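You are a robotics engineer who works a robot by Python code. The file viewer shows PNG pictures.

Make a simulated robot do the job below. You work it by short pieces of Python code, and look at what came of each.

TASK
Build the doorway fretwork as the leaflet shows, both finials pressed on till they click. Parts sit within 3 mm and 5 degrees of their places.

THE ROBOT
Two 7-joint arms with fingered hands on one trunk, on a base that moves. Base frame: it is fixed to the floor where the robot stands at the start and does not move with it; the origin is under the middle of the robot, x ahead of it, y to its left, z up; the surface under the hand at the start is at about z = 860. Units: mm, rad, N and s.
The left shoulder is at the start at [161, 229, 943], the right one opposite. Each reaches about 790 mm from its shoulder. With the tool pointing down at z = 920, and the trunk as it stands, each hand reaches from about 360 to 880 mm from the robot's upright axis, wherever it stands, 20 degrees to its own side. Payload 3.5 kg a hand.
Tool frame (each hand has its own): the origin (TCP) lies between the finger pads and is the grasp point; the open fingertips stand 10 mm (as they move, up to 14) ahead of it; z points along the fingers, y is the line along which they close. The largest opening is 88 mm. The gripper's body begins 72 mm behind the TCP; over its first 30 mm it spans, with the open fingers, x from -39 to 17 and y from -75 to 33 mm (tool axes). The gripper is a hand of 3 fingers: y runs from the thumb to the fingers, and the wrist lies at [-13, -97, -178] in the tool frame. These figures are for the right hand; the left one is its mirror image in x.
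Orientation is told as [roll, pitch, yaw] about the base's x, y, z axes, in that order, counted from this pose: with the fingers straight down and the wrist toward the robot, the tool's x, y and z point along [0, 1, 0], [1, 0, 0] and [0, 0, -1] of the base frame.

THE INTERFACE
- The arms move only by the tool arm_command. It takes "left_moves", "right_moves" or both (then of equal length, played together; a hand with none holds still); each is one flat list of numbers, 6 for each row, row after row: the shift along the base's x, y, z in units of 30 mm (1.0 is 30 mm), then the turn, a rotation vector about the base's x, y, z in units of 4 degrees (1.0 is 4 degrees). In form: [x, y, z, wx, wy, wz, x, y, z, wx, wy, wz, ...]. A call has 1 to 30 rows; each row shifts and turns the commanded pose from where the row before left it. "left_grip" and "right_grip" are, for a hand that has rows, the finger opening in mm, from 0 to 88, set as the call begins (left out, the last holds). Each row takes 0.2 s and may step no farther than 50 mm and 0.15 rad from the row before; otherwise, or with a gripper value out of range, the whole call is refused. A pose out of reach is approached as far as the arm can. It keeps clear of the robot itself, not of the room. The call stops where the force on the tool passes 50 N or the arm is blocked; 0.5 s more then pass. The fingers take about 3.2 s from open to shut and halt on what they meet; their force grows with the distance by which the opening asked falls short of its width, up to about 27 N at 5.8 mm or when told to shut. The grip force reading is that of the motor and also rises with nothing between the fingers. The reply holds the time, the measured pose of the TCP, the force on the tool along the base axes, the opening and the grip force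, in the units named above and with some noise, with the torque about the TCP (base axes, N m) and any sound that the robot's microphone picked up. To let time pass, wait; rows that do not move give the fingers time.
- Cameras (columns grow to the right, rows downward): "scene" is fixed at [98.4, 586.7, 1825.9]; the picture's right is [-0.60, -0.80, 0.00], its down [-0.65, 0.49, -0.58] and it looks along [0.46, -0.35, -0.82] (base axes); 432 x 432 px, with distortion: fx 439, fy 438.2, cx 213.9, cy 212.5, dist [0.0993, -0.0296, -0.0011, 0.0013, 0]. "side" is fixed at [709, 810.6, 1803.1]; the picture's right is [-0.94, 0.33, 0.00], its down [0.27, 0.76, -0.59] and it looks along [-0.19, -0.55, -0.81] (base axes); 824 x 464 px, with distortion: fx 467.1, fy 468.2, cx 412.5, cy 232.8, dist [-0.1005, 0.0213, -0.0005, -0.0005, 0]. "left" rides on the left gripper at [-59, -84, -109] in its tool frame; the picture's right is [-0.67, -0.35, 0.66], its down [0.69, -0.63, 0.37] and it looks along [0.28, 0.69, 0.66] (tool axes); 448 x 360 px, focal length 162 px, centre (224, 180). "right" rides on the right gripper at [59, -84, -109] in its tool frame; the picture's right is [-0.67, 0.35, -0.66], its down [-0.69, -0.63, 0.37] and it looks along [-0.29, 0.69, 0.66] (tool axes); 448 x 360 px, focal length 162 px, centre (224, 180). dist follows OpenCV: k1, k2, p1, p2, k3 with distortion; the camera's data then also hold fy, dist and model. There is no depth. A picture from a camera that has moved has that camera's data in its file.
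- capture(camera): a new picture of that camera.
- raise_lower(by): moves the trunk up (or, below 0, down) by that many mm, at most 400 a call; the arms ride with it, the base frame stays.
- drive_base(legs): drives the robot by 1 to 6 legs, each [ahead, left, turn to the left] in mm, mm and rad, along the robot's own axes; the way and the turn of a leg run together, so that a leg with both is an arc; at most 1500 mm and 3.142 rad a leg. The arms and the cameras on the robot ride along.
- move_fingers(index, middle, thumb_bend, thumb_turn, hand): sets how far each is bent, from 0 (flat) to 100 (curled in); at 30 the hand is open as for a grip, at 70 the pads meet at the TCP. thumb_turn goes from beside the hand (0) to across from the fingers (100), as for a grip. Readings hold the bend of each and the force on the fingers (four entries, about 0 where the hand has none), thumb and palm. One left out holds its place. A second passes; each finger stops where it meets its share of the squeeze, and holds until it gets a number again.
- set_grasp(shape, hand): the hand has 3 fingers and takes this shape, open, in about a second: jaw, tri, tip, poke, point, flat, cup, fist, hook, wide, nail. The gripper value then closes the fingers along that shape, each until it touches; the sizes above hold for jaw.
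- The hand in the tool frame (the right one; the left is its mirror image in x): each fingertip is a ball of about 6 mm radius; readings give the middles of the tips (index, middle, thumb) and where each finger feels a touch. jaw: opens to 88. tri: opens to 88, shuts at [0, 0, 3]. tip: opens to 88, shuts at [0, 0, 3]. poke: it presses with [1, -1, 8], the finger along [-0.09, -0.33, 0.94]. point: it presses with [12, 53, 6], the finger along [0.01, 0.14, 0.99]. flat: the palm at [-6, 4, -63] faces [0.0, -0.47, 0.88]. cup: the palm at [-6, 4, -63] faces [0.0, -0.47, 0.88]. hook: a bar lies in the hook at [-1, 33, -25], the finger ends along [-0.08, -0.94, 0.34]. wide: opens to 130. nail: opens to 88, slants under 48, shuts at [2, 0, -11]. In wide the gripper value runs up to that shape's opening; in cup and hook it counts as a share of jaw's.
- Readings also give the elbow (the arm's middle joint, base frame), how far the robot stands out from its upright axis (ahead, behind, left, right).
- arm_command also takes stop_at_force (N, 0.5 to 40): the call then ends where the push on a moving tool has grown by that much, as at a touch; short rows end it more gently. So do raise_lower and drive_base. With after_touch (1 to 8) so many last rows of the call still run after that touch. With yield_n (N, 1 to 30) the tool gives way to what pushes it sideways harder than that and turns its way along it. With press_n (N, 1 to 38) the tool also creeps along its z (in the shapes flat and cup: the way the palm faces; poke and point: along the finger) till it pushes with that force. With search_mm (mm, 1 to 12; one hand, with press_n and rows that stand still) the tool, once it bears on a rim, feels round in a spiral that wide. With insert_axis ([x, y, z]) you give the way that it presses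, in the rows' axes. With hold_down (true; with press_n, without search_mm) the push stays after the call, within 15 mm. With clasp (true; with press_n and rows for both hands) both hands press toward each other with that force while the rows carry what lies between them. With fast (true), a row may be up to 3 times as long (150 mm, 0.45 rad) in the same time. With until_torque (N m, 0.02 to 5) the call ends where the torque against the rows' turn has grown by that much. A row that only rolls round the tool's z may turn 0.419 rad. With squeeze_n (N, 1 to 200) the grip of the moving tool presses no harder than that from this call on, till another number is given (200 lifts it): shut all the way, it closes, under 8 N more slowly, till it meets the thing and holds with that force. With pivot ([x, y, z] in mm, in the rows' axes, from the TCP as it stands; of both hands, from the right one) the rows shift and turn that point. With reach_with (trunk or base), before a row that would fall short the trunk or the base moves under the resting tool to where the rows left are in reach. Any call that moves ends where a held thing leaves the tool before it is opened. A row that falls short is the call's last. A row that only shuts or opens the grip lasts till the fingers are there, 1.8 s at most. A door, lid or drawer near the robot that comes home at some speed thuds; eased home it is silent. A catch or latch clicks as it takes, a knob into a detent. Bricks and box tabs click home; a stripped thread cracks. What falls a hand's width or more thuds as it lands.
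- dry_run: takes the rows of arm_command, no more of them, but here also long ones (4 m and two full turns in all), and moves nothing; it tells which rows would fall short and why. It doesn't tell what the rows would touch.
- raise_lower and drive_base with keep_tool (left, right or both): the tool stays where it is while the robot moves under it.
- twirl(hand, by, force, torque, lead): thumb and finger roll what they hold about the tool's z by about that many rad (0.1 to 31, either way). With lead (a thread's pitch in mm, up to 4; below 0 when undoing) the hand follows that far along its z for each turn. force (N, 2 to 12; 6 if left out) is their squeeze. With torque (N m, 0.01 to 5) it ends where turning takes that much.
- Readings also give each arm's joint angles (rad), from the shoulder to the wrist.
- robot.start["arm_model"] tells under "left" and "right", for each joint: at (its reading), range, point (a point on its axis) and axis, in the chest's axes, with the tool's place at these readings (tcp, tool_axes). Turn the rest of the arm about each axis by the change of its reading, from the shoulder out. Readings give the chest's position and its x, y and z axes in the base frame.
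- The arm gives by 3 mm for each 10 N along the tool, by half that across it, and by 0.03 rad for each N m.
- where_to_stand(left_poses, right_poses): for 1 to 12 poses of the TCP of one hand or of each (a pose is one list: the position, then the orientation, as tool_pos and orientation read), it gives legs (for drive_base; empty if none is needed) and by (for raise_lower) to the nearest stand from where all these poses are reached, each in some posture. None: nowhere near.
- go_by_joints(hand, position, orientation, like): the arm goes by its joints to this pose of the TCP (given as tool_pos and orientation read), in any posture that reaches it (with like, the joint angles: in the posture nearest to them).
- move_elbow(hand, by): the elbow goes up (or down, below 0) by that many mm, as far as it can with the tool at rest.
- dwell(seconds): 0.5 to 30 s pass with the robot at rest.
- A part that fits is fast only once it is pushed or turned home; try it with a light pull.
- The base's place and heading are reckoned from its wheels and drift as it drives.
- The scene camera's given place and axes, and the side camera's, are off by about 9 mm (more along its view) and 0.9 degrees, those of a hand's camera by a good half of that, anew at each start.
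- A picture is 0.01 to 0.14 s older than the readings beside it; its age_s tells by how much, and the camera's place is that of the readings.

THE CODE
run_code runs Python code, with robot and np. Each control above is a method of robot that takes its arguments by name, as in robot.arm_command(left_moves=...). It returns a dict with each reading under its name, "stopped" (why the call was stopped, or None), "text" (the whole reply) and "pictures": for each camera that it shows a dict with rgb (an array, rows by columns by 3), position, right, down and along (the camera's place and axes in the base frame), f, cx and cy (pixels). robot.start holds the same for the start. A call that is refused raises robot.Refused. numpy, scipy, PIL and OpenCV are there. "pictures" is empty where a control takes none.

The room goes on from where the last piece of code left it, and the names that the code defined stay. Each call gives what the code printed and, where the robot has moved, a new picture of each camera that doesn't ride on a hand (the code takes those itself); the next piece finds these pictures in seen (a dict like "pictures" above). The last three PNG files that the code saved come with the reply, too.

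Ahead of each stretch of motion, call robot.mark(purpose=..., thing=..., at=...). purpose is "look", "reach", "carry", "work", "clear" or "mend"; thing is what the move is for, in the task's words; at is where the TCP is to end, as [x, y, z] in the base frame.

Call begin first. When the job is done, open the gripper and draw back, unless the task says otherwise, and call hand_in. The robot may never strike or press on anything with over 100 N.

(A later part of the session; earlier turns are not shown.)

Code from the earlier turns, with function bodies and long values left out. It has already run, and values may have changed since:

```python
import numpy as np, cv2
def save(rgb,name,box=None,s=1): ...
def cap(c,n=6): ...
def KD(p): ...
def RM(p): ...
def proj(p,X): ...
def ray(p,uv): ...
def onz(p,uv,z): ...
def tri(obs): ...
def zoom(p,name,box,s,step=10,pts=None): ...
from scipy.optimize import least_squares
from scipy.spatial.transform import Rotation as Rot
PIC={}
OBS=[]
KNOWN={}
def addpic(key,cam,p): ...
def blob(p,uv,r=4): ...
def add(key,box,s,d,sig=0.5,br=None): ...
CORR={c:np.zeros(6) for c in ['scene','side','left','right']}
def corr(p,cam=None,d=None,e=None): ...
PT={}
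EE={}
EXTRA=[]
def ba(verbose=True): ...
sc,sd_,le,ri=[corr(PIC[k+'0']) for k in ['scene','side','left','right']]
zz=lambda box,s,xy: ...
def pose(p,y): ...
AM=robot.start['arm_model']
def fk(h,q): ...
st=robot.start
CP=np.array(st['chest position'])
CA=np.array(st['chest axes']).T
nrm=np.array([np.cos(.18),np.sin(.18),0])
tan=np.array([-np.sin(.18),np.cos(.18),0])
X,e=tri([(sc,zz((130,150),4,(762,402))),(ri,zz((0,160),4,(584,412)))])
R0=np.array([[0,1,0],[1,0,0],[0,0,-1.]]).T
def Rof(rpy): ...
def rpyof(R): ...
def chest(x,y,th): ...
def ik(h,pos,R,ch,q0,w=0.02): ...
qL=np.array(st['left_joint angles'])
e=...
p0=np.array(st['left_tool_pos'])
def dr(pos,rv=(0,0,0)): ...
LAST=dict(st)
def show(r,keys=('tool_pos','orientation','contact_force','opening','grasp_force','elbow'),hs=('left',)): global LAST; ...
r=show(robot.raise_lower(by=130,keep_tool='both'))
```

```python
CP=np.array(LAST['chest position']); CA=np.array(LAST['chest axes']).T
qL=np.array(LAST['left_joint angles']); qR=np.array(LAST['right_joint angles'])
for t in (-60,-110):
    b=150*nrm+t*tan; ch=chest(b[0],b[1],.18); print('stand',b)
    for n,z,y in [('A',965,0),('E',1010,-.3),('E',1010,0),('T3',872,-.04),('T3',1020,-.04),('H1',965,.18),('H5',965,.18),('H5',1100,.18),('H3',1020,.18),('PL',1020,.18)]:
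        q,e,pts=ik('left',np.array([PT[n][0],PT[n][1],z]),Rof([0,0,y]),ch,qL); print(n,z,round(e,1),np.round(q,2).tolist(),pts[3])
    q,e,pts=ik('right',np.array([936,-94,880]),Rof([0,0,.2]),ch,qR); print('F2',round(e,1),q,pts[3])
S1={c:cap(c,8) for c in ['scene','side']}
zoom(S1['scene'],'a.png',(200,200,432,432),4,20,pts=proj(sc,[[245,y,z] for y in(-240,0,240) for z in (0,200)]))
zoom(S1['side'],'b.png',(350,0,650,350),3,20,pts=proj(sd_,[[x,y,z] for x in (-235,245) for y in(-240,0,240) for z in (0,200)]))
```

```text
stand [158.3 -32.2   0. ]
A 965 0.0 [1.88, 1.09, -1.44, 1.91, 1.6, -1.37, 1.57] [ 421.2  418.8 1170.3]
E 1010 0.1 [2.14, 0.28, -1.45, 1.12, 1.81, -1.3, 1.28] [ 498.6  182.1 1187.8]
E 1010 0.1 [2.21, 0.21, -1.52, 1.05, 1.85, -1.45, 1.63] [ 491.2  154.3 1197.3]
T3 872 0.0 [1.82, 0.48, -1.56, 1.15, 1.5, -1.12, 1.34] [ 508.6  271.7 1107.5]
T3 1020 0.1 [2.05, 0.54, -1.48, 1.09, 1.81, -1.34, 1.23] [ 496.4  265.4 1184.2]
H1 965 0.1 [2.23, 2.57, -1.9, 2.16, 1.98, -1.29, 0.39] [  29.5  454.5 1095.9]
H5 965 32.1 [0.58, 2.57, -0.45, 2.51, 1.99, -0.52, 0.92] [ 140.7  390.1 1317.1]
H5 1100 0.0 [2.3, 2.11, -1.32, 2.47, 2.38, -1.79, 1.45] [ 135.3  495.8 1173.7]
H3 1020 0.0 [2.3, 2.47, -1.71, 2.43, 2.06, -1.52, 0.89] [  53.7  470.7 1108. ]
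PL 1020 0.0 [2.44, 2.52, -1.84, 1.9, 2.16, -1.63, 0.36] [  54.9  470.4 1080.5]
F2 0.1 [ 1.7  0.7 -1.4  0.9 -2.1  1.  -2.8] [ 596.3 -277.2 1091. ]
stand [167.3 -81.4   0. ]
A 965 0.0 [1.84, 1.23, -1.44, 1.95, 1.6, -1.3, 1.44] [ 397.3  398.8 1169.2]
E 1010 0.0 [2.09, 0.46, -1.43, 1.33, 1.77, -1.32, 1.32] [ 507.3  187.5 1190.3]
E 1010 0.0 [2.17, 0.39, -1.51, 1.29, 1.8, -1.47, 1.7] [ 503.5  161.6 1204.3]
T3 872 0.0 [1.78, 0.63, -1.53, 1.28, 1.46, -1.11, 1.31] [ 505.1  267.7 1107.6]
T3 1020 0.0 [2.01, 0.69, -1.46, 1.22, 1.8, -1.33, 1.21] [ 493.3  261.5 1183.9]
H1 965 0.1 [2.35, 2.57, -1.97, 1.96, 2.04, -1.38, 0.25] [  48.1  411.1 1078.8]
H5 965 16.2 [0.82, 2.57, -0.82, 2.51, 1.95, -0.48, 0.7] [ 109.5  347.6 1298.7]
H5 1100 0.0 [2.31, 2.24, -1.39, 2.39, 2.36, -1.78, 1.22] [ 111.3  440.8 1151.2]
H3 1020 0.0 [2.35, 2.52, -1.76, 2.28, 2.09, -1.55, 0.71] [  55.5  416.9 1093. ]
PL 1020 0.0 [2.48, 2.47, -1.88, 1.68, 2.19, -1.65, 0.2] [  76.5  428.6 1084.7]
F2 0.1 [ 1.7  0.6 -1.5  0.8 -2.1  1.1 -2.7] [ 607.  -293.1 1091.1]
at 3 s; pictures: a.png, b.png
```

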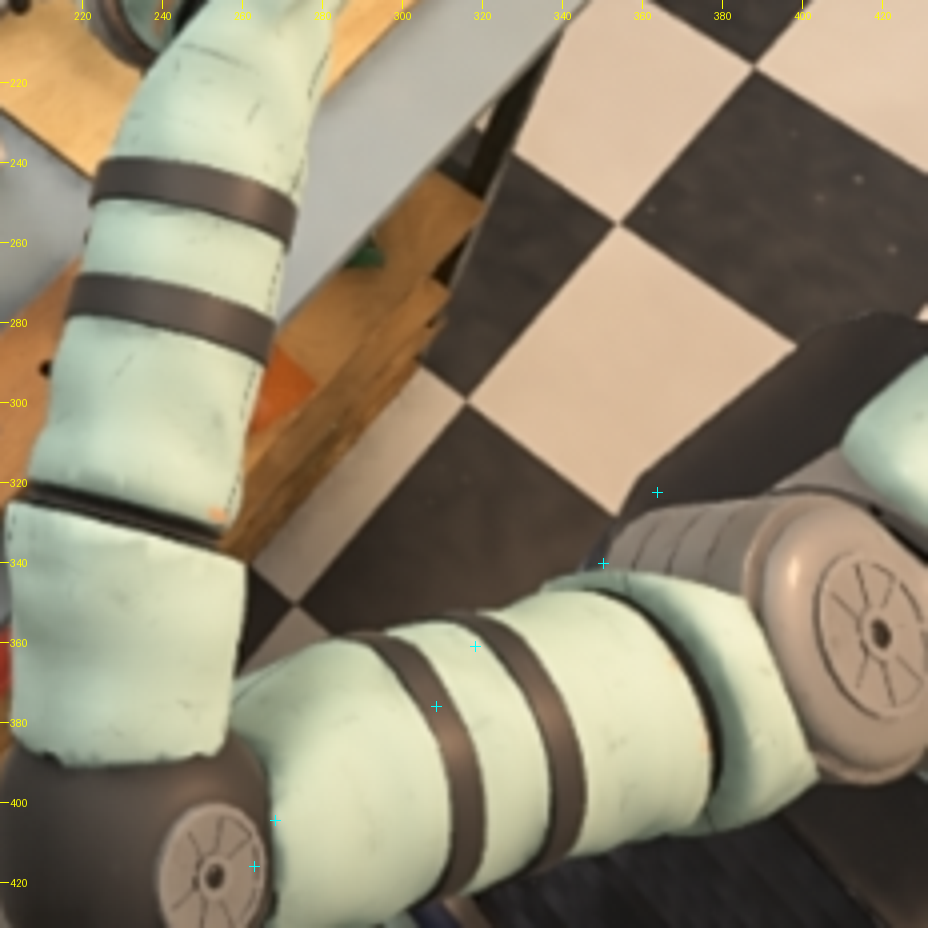

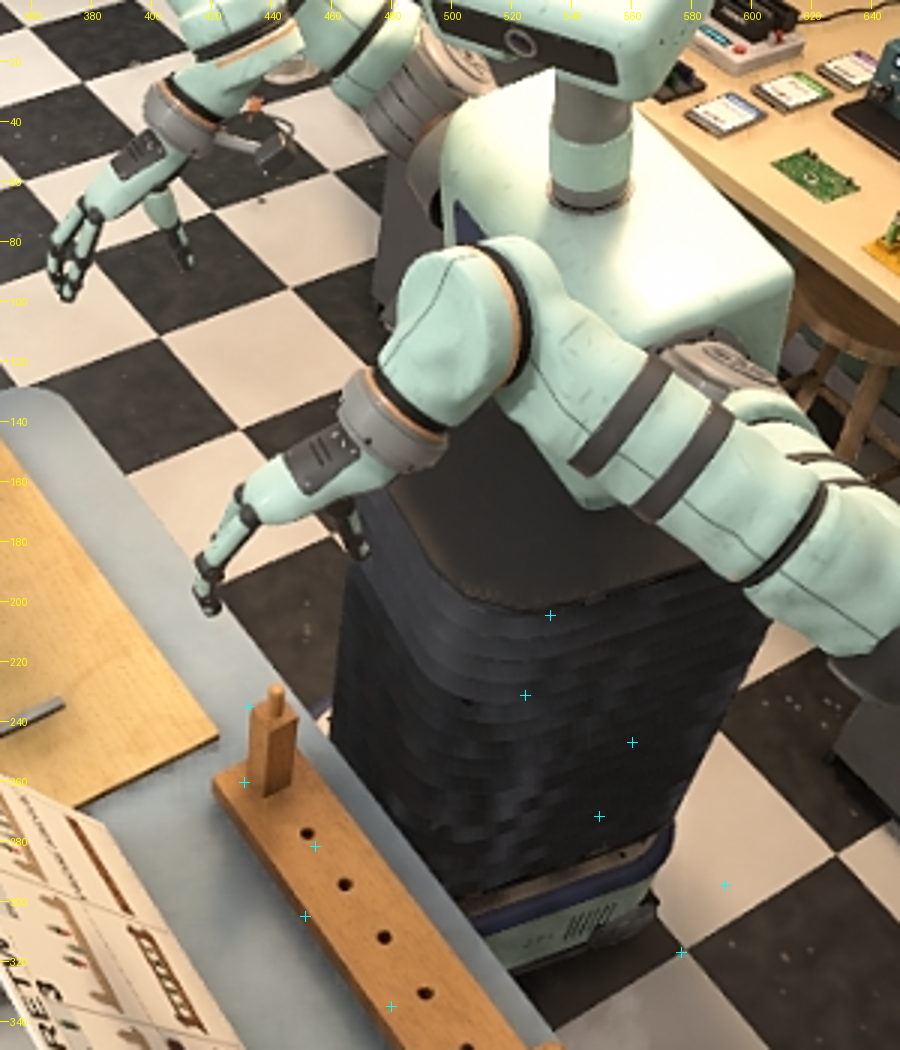

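```python
def ikm(h,pos,R,ch,q0):
    cp,ca=ch; rg=np.array(AM[h]['range']).copy(); rg[3,0]=.35
    def f(q):
        p,Rq,_=fk(h,q); m=np.minimum(q-rg[:,0],rg[:,1]-q)
        return np.concatenate([cp+ca@p+[5,0,-2]-pos,200*Rot.from_matrix(ca@Rq@R.T).as_rotvec(),0.3*(q-q0),8*np.clip(.4-m,0,9)])
    s=least_squares(f,q0,max_nfev=25); q=s.x
    return q,np.minimum(q-rg[:,0],rg[:,1]-q).min()-np.linalg.norm(s.fun[:6])/20
q00=np.array([2.2,1.5,-1.5,1.8,1.9,-1.4,1.1])
tests=[('E',1005,-.1),('T3',872,-.04),('T3',1010,-.04),('H1',965,.18),('H3',965,.18),('H5',965,.18),('H5',965,-.2)]
for th in (0,.18):
  for nn in (90,120):
    for t in (-20,-80,-140):
        b=nn*nrm+t*tan; ch=chest(b[0],b[1],th)
        print(th,nn,t,b[:2],[round(ikm('left',np.array([PT[n][0],PT[n][1],z]),Rof([0,0,y]),ch,q00)[1],2) for n,z,y in tests])
```

```text
0 90 -20 [92.1 -3.6] [np.float64(0.49), np.float64(0.59), np.float64(0.52), np.float64(-0.05), np.float64(0.01), np.float64(-0.19), np.float64(-0.1)]
0 90 -80 [102.9 -62.6] [np.float64(0.83), np.float64(0.78), np.float64(0.73), np.float64(-0.01), np.float64(-0.04), np.float64(-0.09), np.float64(0.03)]
0 90 -140 [ 113.6 -121.6] [np.float64(0.87), np.float64(0.91), np.float64(0.85), np.float64(0.05), np.float64(-0.04), np.float64(-0.01), np.float64(0.01)]
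0 120 -20 [121.6   1.8] [np.float64(0.68), np.float64(0.81), np.float64(0.76), np.float64(-0.15), np.float64(-0.12), np.float64(-0.29), np.float64(-0.19)]
0 120 -80 [132.4 -57.2] [np.float64(0.82), np.float64(0.95), np.float64(0.93), np.float64(-0.1), np.float64(-0.16), np.float64(-0.17), np.float64(-0.05)]
0 120 -140 [ 143.1 -116.3] [np.float64(0.84), np.float64(0.95), np.float64(0.98), np.float64(-0.04), np.float64(-0.14), np.float64(-0.14), np.float64(-0.11)]
0.18 90 -20 [92.1 -3.6] [np.float64(-0.59), np.float64(-0.3), np.float64(-0.52), np.float64(0.27), np.float64(0.09), np.float64(-0.07), np.float64(0.06)]
0.18 90 -80 [102.9 -62.6] [np.float64(0.44), np.float64(0.35), np.float64(0.25), np.float64(0.27), np.float64(0.23), np.float64(0.01), np.float64(0.12)]
0.18 90 -140 [ 113.6 -121.6] [np.float64(0.76), np.float64(0.56), np.float64(0.49), np.float64(0.32), np.float64(0.27), np.float64(0.12), np.float64(0.24)]
0.18 120 -20 [121.6   1.8] [np.float64(0.18), np.float64(0.39), np.float64(0.3), np.float64(0.16), np.float64(-0.01), np.float64(-0.17), np.float64(-0.06)]
0.18 120 -80 [132.4 -57.2] [np.float64(0.66), np.float64(0.64), np.float64(0.59), np.float64(0.17), np.float64(0.14), np.float64(-0.08), np.float64(0.01)]
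0.18 120 -140 [ 143.1 -116.3] [np.float64(0.82), np.float64(0.8), np.float64(0.75), np.float64(0.22), np.float64(0.16), np.float64(0.03), np.float64(0.16)]
at 3 s; pictures: none, as the robot has not moved
```

```python
robot.mark(purpose='reach',thing='three-bead spindle',at=[695,178,965])
r=show(robot.drive_base(legs=[[104,-160,0.177]]),hs=('left','right'))
print(r['robot x, y, heading'],r['chest position'])
S2={c:cap(c,8) for c in ['scene','side','left','right']}
for c in S2: addpic(c+'2',c,S2[c])
def ov(key,name,box=None,s=2.5,names=None,step=20):
    p=PIC[key]; q=corr(p,e=EE.get(key)); box=box or (0,0,p['rgb'].shape[1],p['rgb'].shape[0])
    X=np.array([PT[n] for n in (names or PT)]); X=X[(X-q['position'])@q['along']>10]
    zoom(p,name,box,s,step,pts=proj(q,X))
ov('left2','a.png'); ov('right2','b.png')
```

```text
t 4.5 stopped: None
left {'tool_pos': [517.9, 217.0, 1146.1], 'orientation': [-0.002, 0.004, 0.18], 'contact_force': [-0.3, -0.5, -0.5], 'opening': 87.6, 'grasp_force': 0.0, 'elbow': [196.7, 371.8, 1220.6]}
right {'tool_pos': [566.5, -142.0, 1103.0], 'orientation': [0.0, 0.006, 0.181], 'contact_force': [-0.3, -0.5, 0.3], 'opening': 87.4, 'grasp_force': 0.0, 'elbow': [483.9, -461.8, 1276.2]}
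[120.5, -150.7, 0.175] [157.3, -144.2, 1081.7]
at 5 s; pictures: scene, side, a.png, b.png
```

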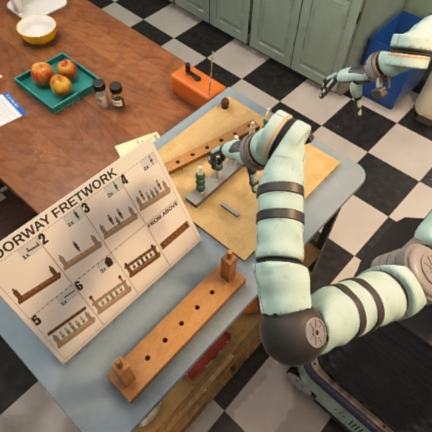

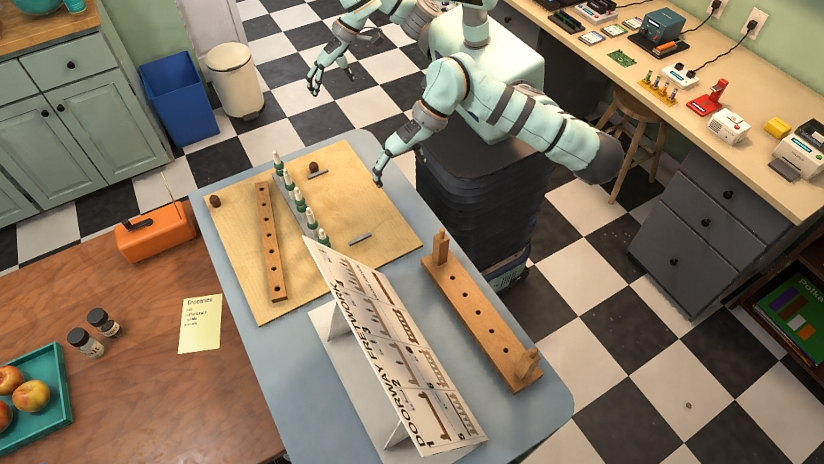

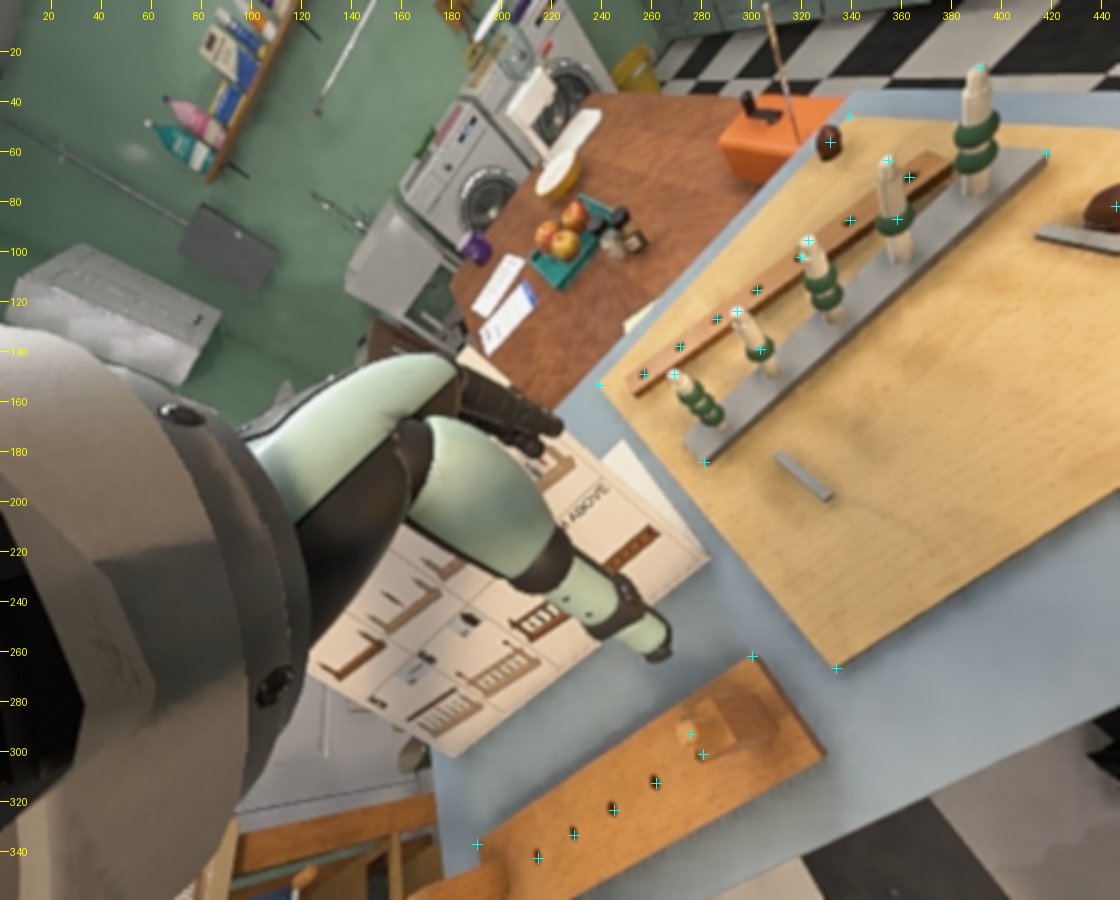

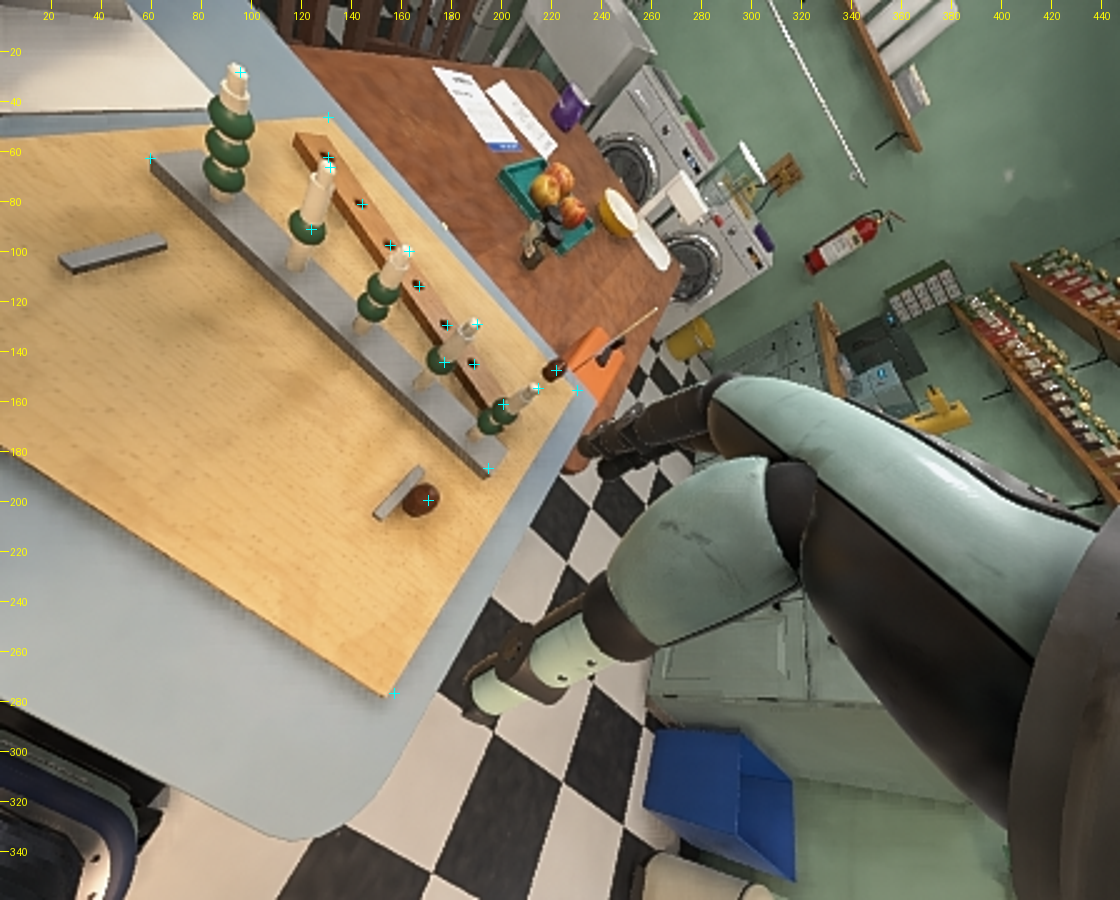

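```python
ov('left2','a.png',(235,15,448,215),5,step=10,names=['H1'])
ov('left2','b.png',(160,240,345,360),6,step=10,names=['A'])
ov('right2','c.png',(15,15,245,290),4,step=10,names=['H1','cFL'])
```

```text
at 5 s; pictures: a.png, b.png, c.png
```

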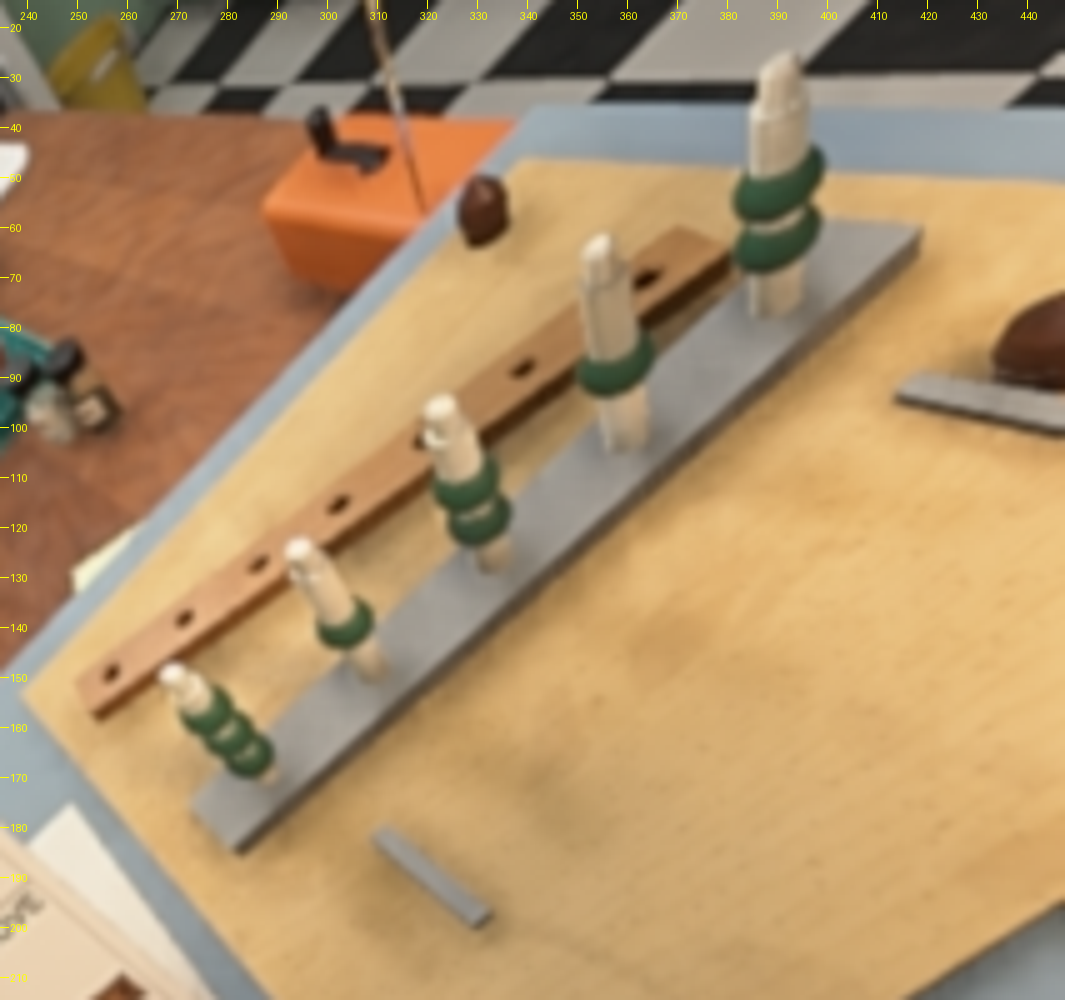

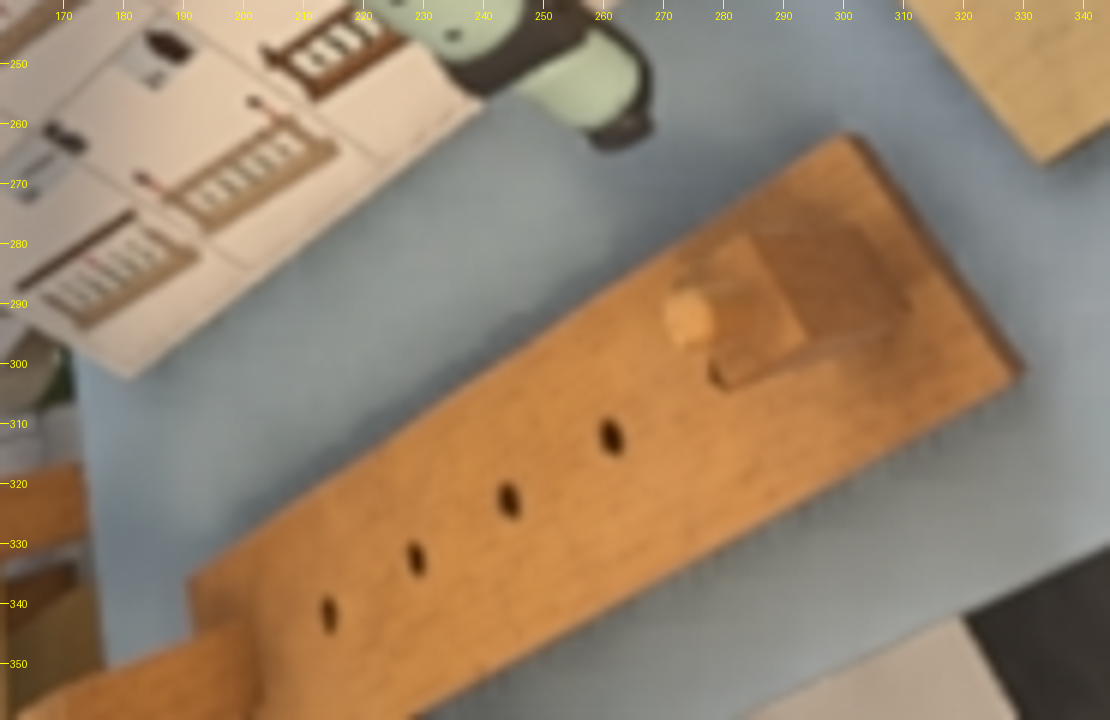

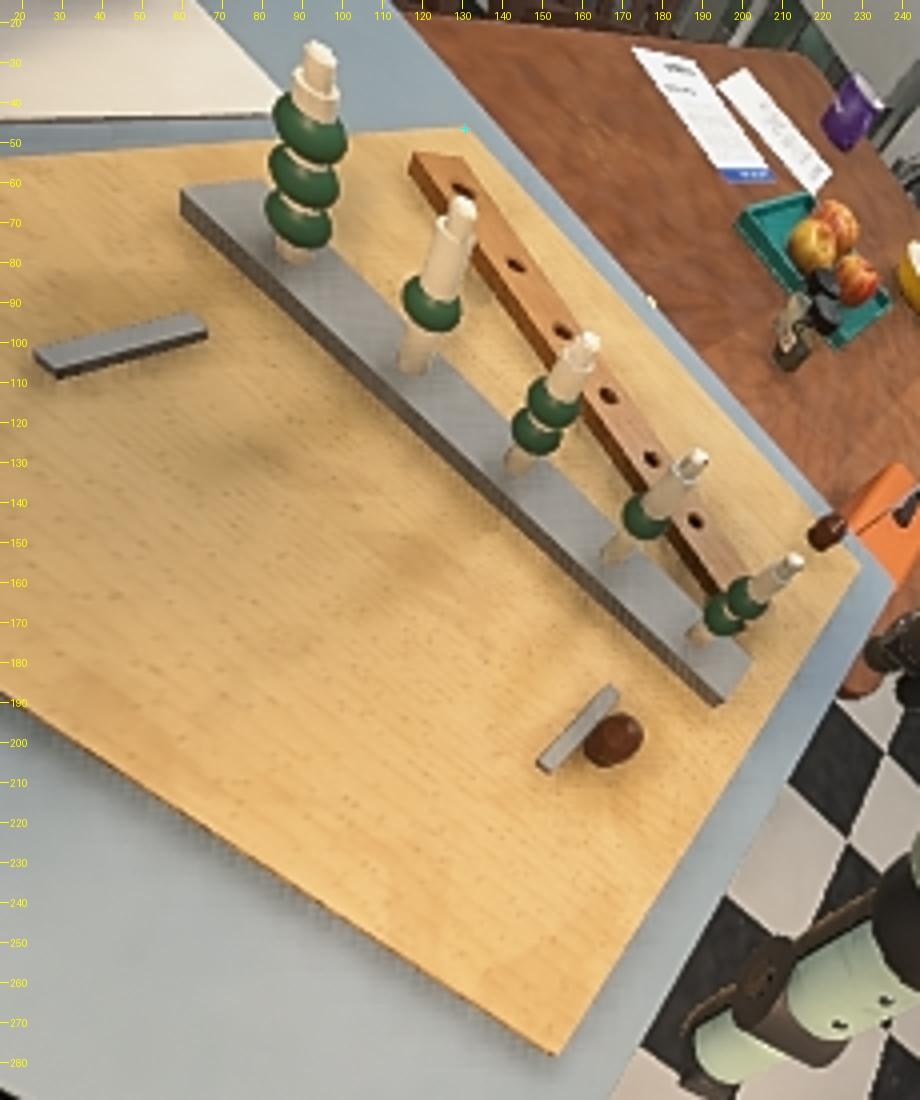

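```python
add('left2',(235,15),5,dict(T0=(111,672),T1=(184,618),T2=(259,564),T3=(339,503),T5=(523,369),T6=(647,277)),.3)
add('left2',(235,15),5,dict(A=(171,672),B=(298,547),C=(441,404),D=(598,246),E=(779,66),Bb=(345,621),Db=(616,362),F2=(484,210),cFL=(18,690),cFR=(522,158),rNL=(235,846),rNR=(920,227)),.6)
add('left2',(160,240),6,dict(H4=(611,436),H3=(509,500),H2=(416,558),H1=(329,614)),.2,5)
add('left2',(160,240),6,dict(PR=(688,317),bFR=(845,133),bFL=(187,580),cNL=(1041,166)),.6)
add('right2',(15,15),4,dict(T1=(515,265),T2=(563,330),T3=(608,395),T4=(652,459),T5=(696,521)),.3)
add('right2',(15,15),4,dict(A=(320,51),B=(463,205),C=(589,339),D=(699,457),E=(795,560),Bb=(432,303),Db=(646,517),F2=(827,531),F1=(613,740),cFL=(469,127),cFR=(860,566),cNR=(555,1054),rNL=(180,189),rNR=(724,699)),.6)
for n in ['H1','H2','H3','H4','H5']: OBS.append(('scene2',n,blob(PIC['scene2'],proj(sc,PT[n])[0],5),.2))
for k in PIC: PIC[k]['ep']=1 if k in('left2','right2') else 0
EP=1; OD={0:np.zeros(3)}; ODC={0:np.array([120,-150,0.])}; ODS={0:np.array([3,3,5.])}
def odo(q,O=None):
    O=OD if O is None else O
    for e in range(q['ep'],EP):
        o=O[e]; Rz=Rot.from_euler('z',o[2]/1000).as_matrix()
        q['position']=ODC[e]+Rz@(q['position']-ODC[e])+[o[0],o[1],0]
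        for k in('right','down','along'): q[k]=Rz@q[k]
    return q
def C(key): return odo(corr(PIC[key],e=EE.get(key)))
def addpic(key,cam,p): p=dict(p); p['cam']=cam; p['ep']=EP if cam in('left','right') else 0; PIC[key]=p
def ba(verbose=True,only=None):
    from collections import Counter
    cnt=Counter(o[1] for o in OBS)
    names=[n for n in cnt if cnt[n]>1 and n not in KNOWN]
    cams=list(CORR); hp=[k for k in PIC if PIC[k]['cam'] in('left','right') and any(o[0]==k for o in OBS)]
    x0=np.concatenate([CORR[c] for c in cams]+[EE.get(k,np.zeros(6)) for k in hp]+[PT[n] if n in PT else tri([(C(k),uv) for k,m,uv,s in OBS if m==n])[0] for n in names]+[OD[e] for e in range(EP)])
    o=24+6*len(hp); o2=o+3*len(names)
    def un(x):
        Cc={c:x[6*i:6*i+6] for i,c in enumerate(cams)}
        E={k:x[24+6*i:30+6*i] for i,k in enumerate(hp)}
        X={n:x[o+3*i:o+3+3*i] for i,n in enumerate(names)}; X.update(KNOWN); return Cc,E,X,{e:x[o2+3*e:o2+3*e+3] for e in range(EP)}
    by={k:[o_ for o_ in OBS if o_[0]==k and (o_[1] in names or o_[1] in KNOWN)] for k in PIC}
    def f(x,show=False):
        Cc,E,X,O=un(x); r=[]
        for k,os in by.items():
            if not os: continue
            q=odo(corr(PIC[k],d=Cc[PIC[k]['cam']],e=E.get(k)),O)
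            e=proj(q,[X[a[1]] for a in os])-np.array([a[2] for a in os])
            if show: print(k,'rms %.2f'%np.sqrt((e**2).mean()),[(b[1],np.round(a,1)) for b,a in zip(os,e) if np.abs(a).max()>2.2*b[3]])
            r.append((e/np.array([a[3] for a in os])[:,None]).ravel())
        for c in cams:
            s=np.array([5,5,8,10,10,10.])*(1 if c in('scene','side') else .55); r.append(Cc[c]/s)
        for k in hp: r.append(E[k]/np.array([.3,.3,.3,1.2,1.2,1.2]))
        for e in O: r.append(O[e]/ODS[e])
        for g in EXTRA: r.append(np.atleast_1d(g(X)))
        return np.concatenate(r)
    s=least_squares(f,x0,loss='soft_l1',f_scale=2,max_nfev=25)
    Cc,E,X,O=un(s.x); CORR.update(Cc); PT.update(X); EE.update(E); OD.update(O)
    sd=np.sqrt(np.diag(np.linalg.inv(s.jac.T@s.jac)))
    if verbose:
        f(s.x,True); print(OD)
        for i,c in enumerate(cams): print(c,Cc[c],sd[6*i:6*i+6])
        for i,n in enumerate(names):
            if only is None or n in only: print(n,X[n],sd[o+3*i:o+3+3*i])
def ov(key,name,box=None,s=2.5,names=None,step=20,X=None):
    p=PIC[key]; q=C(key); box=box or (0,0,p['rgb'].shape[1],p['rgb'].shape[0])
    if X is None: X=[PT[n] for n in (PT if names is None else names)]
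    X=np.array(X).reshape(-1,3); X=X[(X-q['position'])@q['along']>10]
    zoom(p,name,box,s,step,pts=proj(q,X) if len(X) else None)
ba(only=list('ABCDE')+['H1','H3','H5','Bb','Db','cNL','rNL','T3','PR'])
from scipy.interpolate import CubicSpline, PchipInterpolator
def cur(h): return np.array(LAST[h+'_tool_pos'],float),Rof(LAST[h+'_orientation'])
CMD={h:cur(h) for h in('left','right')}
def path(h,wps,rpy=None,n=None,step=36,R1=None):
    p0,Ra=CMD[h]; W=np.array([p0]+[np.array(w,float) for w in wps])
    Rb=R1 if R1 is not None else (Ra if rpy is None else Rof(rpy)); rv=Rot.from_matrix(Rb@Ra.T).as_rotvec()
    d=np.r_[0,np.cumsum(np.linalg.norm(np.diff(W,axis=0),axis=1)+1e-6)]
    sp=PchipInterpolator(d,W,axis=0)
    if n is None: n=int(max(2,np.ceil(d[-1]/step*1.15),np.ceil(np.linalg.norm(rv)/.09)))
    u=np.linspace(0,1,n+1); u=.65*u+.35*(3*u*u-2*u**3)
    Pp=sp(u*d[-1]); rows=np.c_[np.diff(Pp,axis=0)/30,np.outer(np.diff(u),rv)/np.radians(4)]
    return rows,(W[-1],Rb)
def fl(rows): return [float(a) for a in np.ravel(rows)]
rl,el=path('left',[[620,170,1075],[PT['A'][0]-3,PT['A'][1],1015]],[0,0,.05],n=9)
rr_,er=path('right',[[560,-330,1090]],[0,0,.18],n=9)
print(robot.dry_run(left_moves=fl(rl),right_moves=fl(rr_))['text'])
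```

```text
scene0 rms 0.19 []
side0 rms 0.20 []
left0 rms 0.24 []
right0 rms 0.23 []
scene2 rms 0.06 []
left2 rms 0.24 []
right2 rms 0.22 []
{0: array([-0.6,  1.9, -2.7])}
scene [ -0.6   0.5  -1.  -13.    3.2   1.6] [3.6 3.3 5.2 3.  3.4 3.8]
side [-3.  -2.1  6.9 -2.4  8.2 10.9] [3.8 3.6 5.7 2.9 3.6 3.6]
left [-2.   2.1 -6.2  5.8 -1.2  0.6] [2.2 2.1 3.1 3.4 3.1 2.7]
right [ 0.2  0.6  7.2  8.3 -2.7 -9.1] [2.2 2.3 3.6 4.3 3.3 3.3]
T3 [814.6  67.8 881.5] [4.2 2.5 4.3]
A [693.3 179.1 986.3] [3.5 2.3 3.7]
B [706.2 110.7 986.3] [3.6 2.3 3.7]
C [719.5  41.6 986.3] [3.7 2.3 3.7]
D [732.4 -26.8 986.3] [3.8 2.5 3.7]
E [745.6 -95.4 986.3] [4.  2.7 3.7]
Bb [706.8 110.5 927.7] [3.7 2.3 4.1]
Db [733.2 -27.5 927.7] [3.9 2.6 4.2]
cNL [467.1 212.5 865. ] [3.  2.3 4.6]
rNL [666.5 214.  880.9] [3.6 2.5 4.4]
H5 [442.4 332.1 882. ] [2.9 2.6 4.3]
H3 [424.3 431.3 882. ] [3.  3.  4.3]
H1 [406.2 530.5 882. ] [3.2 3.5 4.3]
PR [452.8 277.7 999.7] [2.8 2.4 3.8]
every row is in reach
left fingertips at the last pose, as now bent (base frame): [[737.0, 177.0, 1014.0], [737.0, 191.0, 1013.0], [638.0, 177.0, 1015.0]]
right fingertips at the last pose, as now bent (base frame): [[605.0, -316.0, 1090.0], [609.0, -330.0, 1089.0], [509.0, -339.0, 1091.0]]
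at 5 s; pictures: scene, side
```

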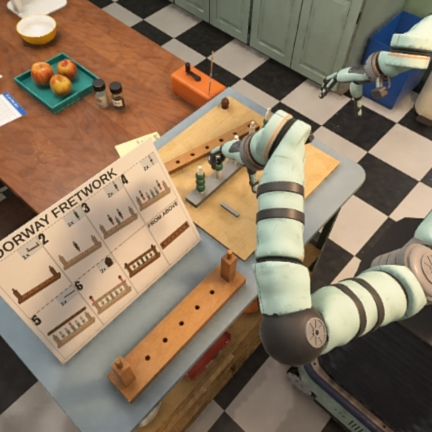

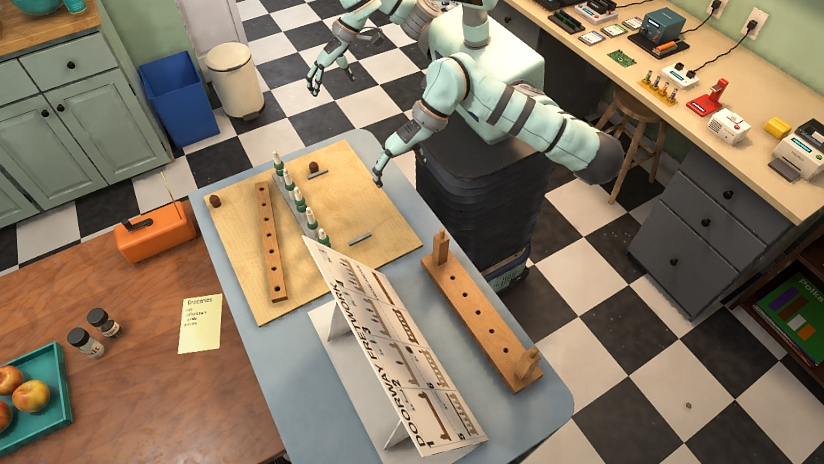

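```python
robot.mark(purpose='reach',thing='three-bead spindle',at=[692,179,967])
r=show(robot.arm_command(left_moves=fl(rl),right_moves=fl(rr_),left_grip=42),hs=('left','right'))
CMD['left']=el; CMD['right']=er
print(el[0],r['left_fingertips'],r['left_joint angles'],r['chest position'],list(r['pictures']))
def snap(tag,cams=('left','scene','side'),n=8):
    for c in cams:
        addpic(c+tag,c,cap(c,n)); PIC[c+tag]['rd']=dict((k,v) for k,v in LAST.items() if k!='pictures')
snap('3',('left','scene','side','right'))
def tips(h='left'):
    p,R=cur(h); return p+np.array(LAST[h+'_fingertips'])@R.T
ov('left3','a.png',(170,60,448,320),4,X=np.r_[tips(),list(PT.values())],step=10)
ov('side3','b.png',(270,150,390,270),8,X=np.r_[tips(),[PT['A']]],step=10)
ov('scene3','c.png',(150,100,270,220),8,X=np.r_[tips(),[PT['A']]],step=10)
```

```text
t 7.4 stopped: None
left {'tool_pos': [688.5, 179.9, 1017.5], 'orientation': [-0.003, -0.002, 0.053], 'contact_force': [0.3, 0.0, -0.6], 'opening': 41.5, 'grasp_force': 0.0, 'elbow': [340.9, 334.6, 1182.1]}
right {'tool_pos': [557.7, -330.8, 1092.1], 'orientation': [-0.001, 0.002, 0.18], 'contact_force': [0.0, 0.3, 0.3], 'opening': 87.4, 'grasp_force': 0.1, 'elbow': [361.8, -622.7, 1210.5]}
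  > left joints allow a turn about the tool's z of: [1.745, -1.92]
  > right joints allow a turn about the tool's z of: [5.585, -0.349]
[ 690.3  179.1 1015. ] [[-5.0, 26.6, 4.6], [7.9, 27.3, 3.0], [0.1, -27.5, 2.9]] [1.88, 1.274, -1.403, 1.682, 1.782, -1.307, 1.155] [157.2, -144.1, 1082.4] []
at 7 s; pictures: scene, side, a.png, b.png, c.png
```

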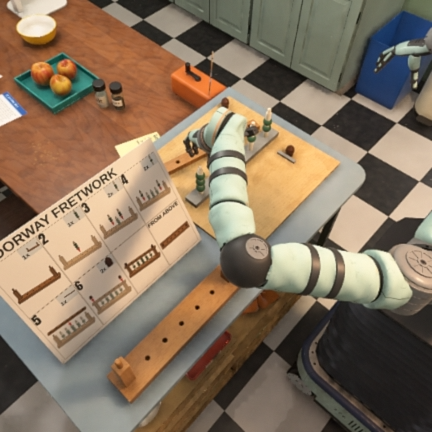

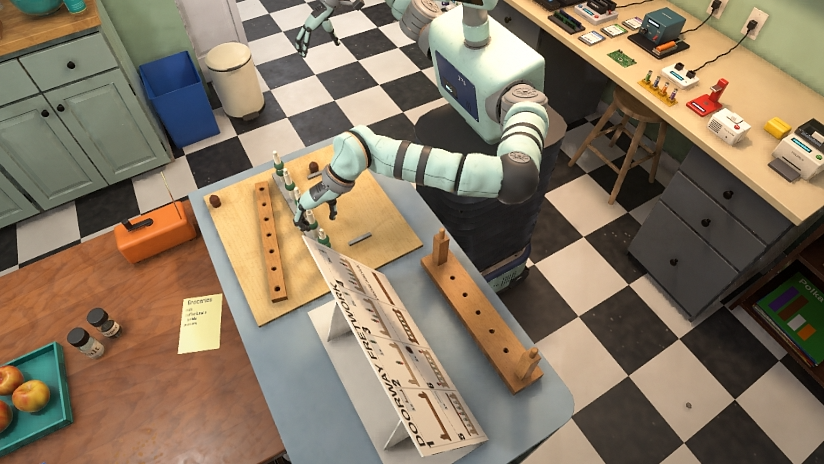

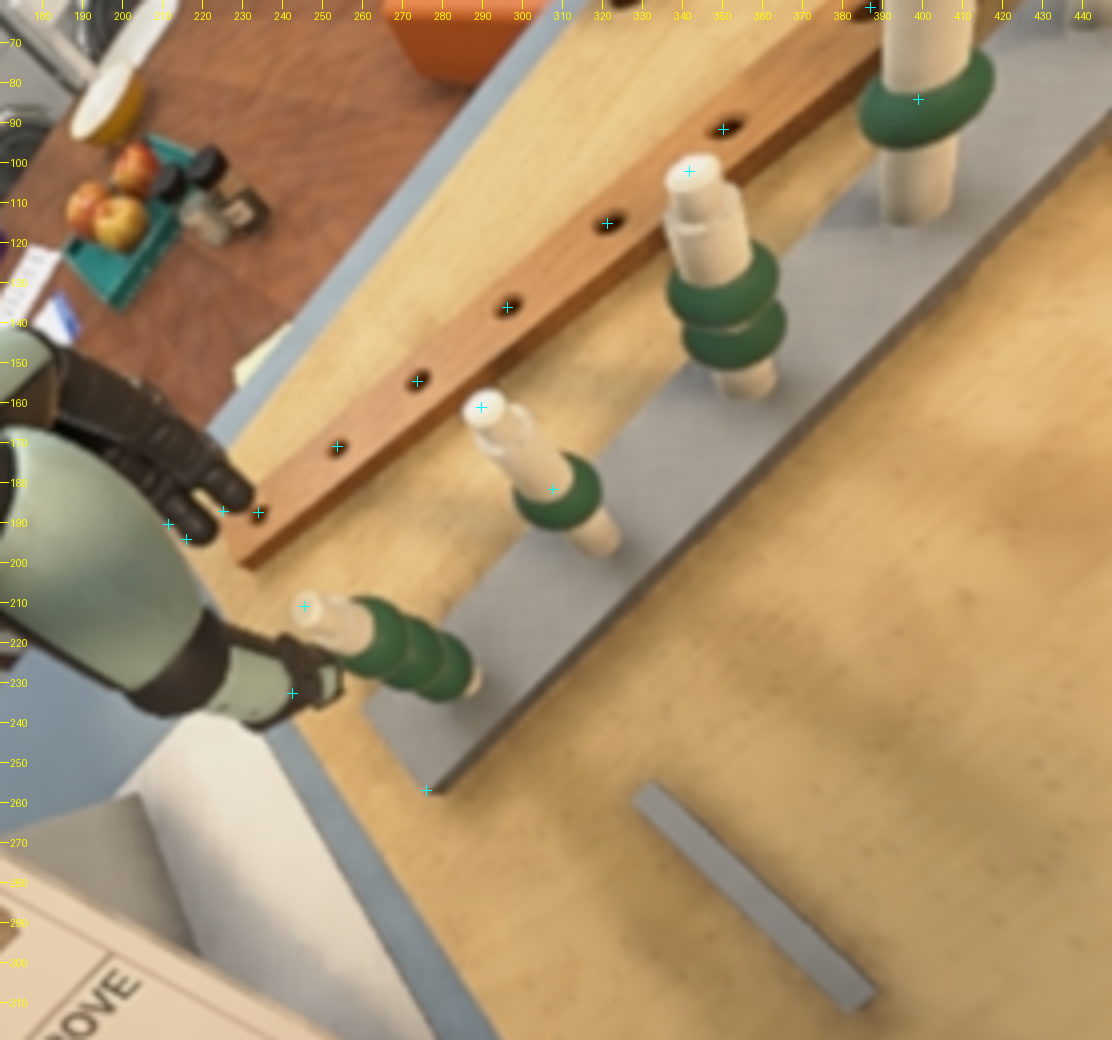

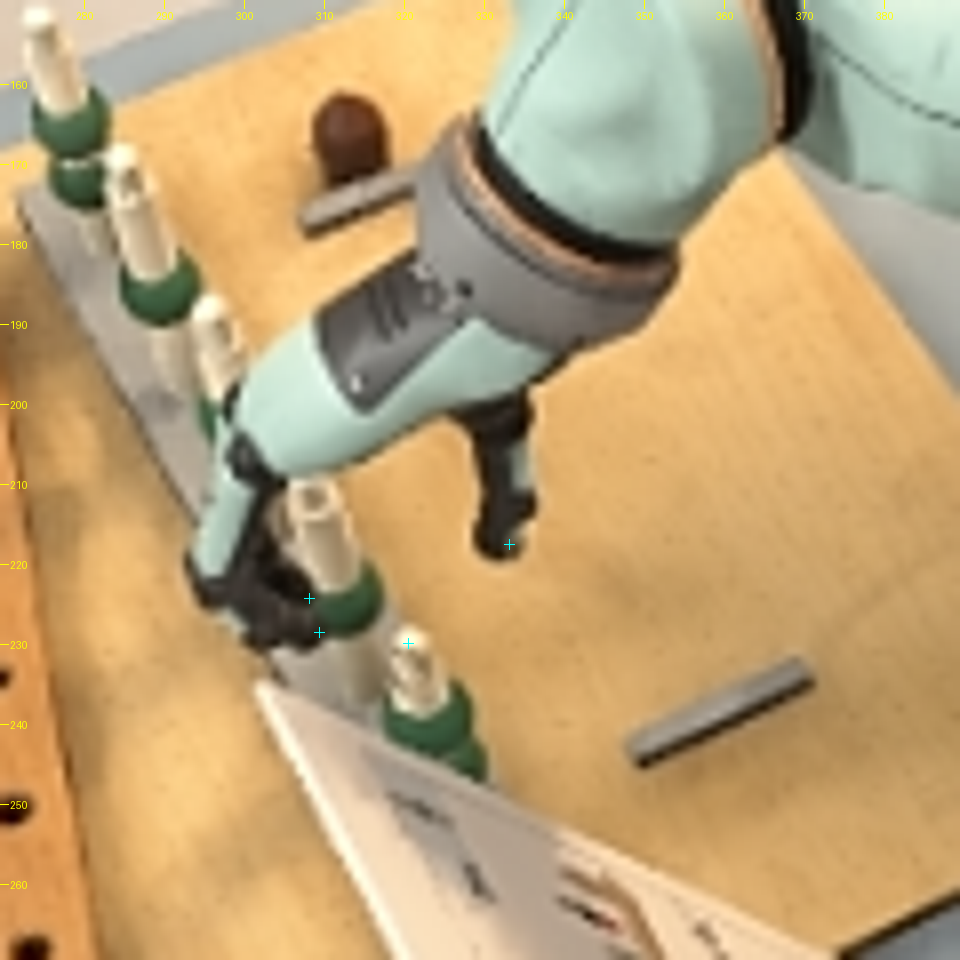

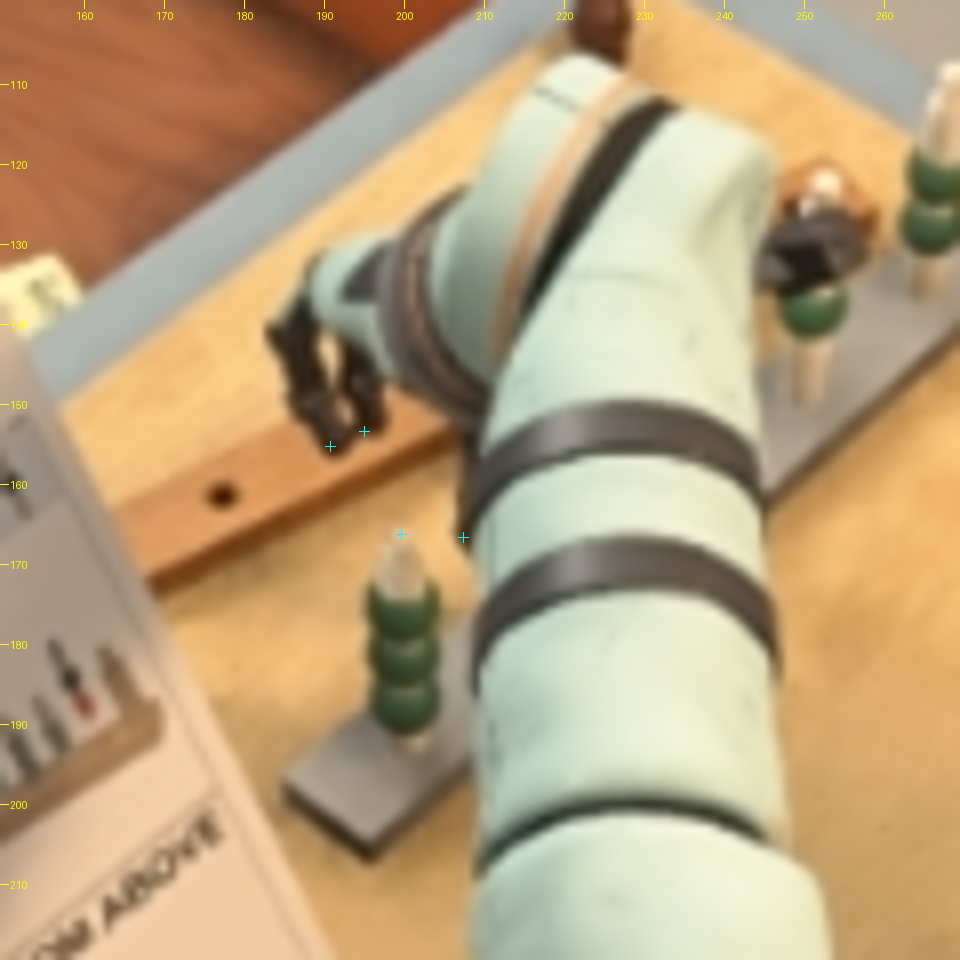

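```python
t=tips()
KNOWN.update(i3=t[0],m3=t[1],t3=t[2])
add('left3',(170,60),4,dict(i3=(232,490),m3=(198,524)),.8)
add('side3',(270,150),8,dict(t3=(497,537),m3=(303,627)),.6)
add('scene3',(150,100),8,dict(i3=(367,416),m3=(333,437)),.6)
add('left3',(170,60),4,dict(T1=(338,447),T2=(418,381),T3=(508,307),T4=(609,222),T5=(727,128)),.25,6)
add('left3',(170,60),4,dict(T0=(259,514),A=(307,608),B=(484,408),C=(692,174),Bb=(557,489),Db=(925,97),rNL=(429,790)),.6)
ba(only=list('ABCDE')+['H1','H3','H5','Bb','Db','cNL','rNL','T3','PR'])
def circ(c,r,n=12): a=np.linspace(0,2*np.pi,n,endpoint=False); return np.array(c)+r*np.c_[np.cos(a),np.sin(a),0*a]
X=[tips()]
for n in 'ABC':
    X+= [circ(PT[n],5),circ(PT[n]-[0,0,14],7.5),circ(PT[n]-[0,0,105],7.5)]
ov('left3','a.png',(205,90,375,250),7,X=np.concatenate(X),step=10)
ov('right3','b.png',X=np.r_[tips('right'),list(PT.values())])
```

```text
scene0 rms 0.19 []
side0 rms 0.20 []
left0 rms 0.25 []
right0 rms 0.23 []
scene2 rms 0.06 []
left2 rms 0.25 []
right2 rms 0.21 []
left3 rms 0.29 []
scene3 rms 0.27 []
side3 rms 0.22 []
{0: array([-1.4,  1.3, -2.8])}
scene [ -2.    2.1  -3.  -14.8   2.8   0.9] [3.1 3.1 3.5 2.7 2.9 3.2]
side [-1.5  0.4  5.5 -1.9 10.6  9.2] [3.2 2.7 3.1 2.7 3.1 2.9]
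left [-4.2  6.3 -6.8  4.8 -1.7  0.7] [0.8 0.8 1.2 2.5 2.4 2.3]
right [-3.  -0.8  4.8  9.9 -4.9 -9.3] [1.6 1.6 1.7 3.6 3.  3. ]
T3 [810.6  72.1 882.2] [1.  0.9 1.2]
A [689.9 183.1 986.7] [0.9 0.7 1. ]
B [702.9 114.7 986.7] [0.9 0.7 1. ]
C [716.1  46.  986.6] [1.  0.9 1. ]
D [728.9 -22.7 986.6] [1.2 1.1 1. ]
E [742.1 -91.1 986.6] [1.4 1.3 1. ]
Bb [703.3 114.3 928.3] [1.  0.8 1.4]
Db [729.5 -23.4 928.6] [1.2 1.2 1.4]
cNL [463.6 216.3 866. ] [1.2 1.2 1.6]
rNL [663.  217.9 881.6] [1.1 1.  1.7]
H5 [438.9 335.7 883.3] [1.1 1.1 1.4]
H3 [420.8 434.7 883.3] [1.3 1.3 1.4]
H1 [402.7 533.7 883.3] [1.5 1.6 1.4]
PR [ 449.4  281.3 1000.6] [1.1 1.1 1.6]
at 7 s; pictures: a.png, b.png
```

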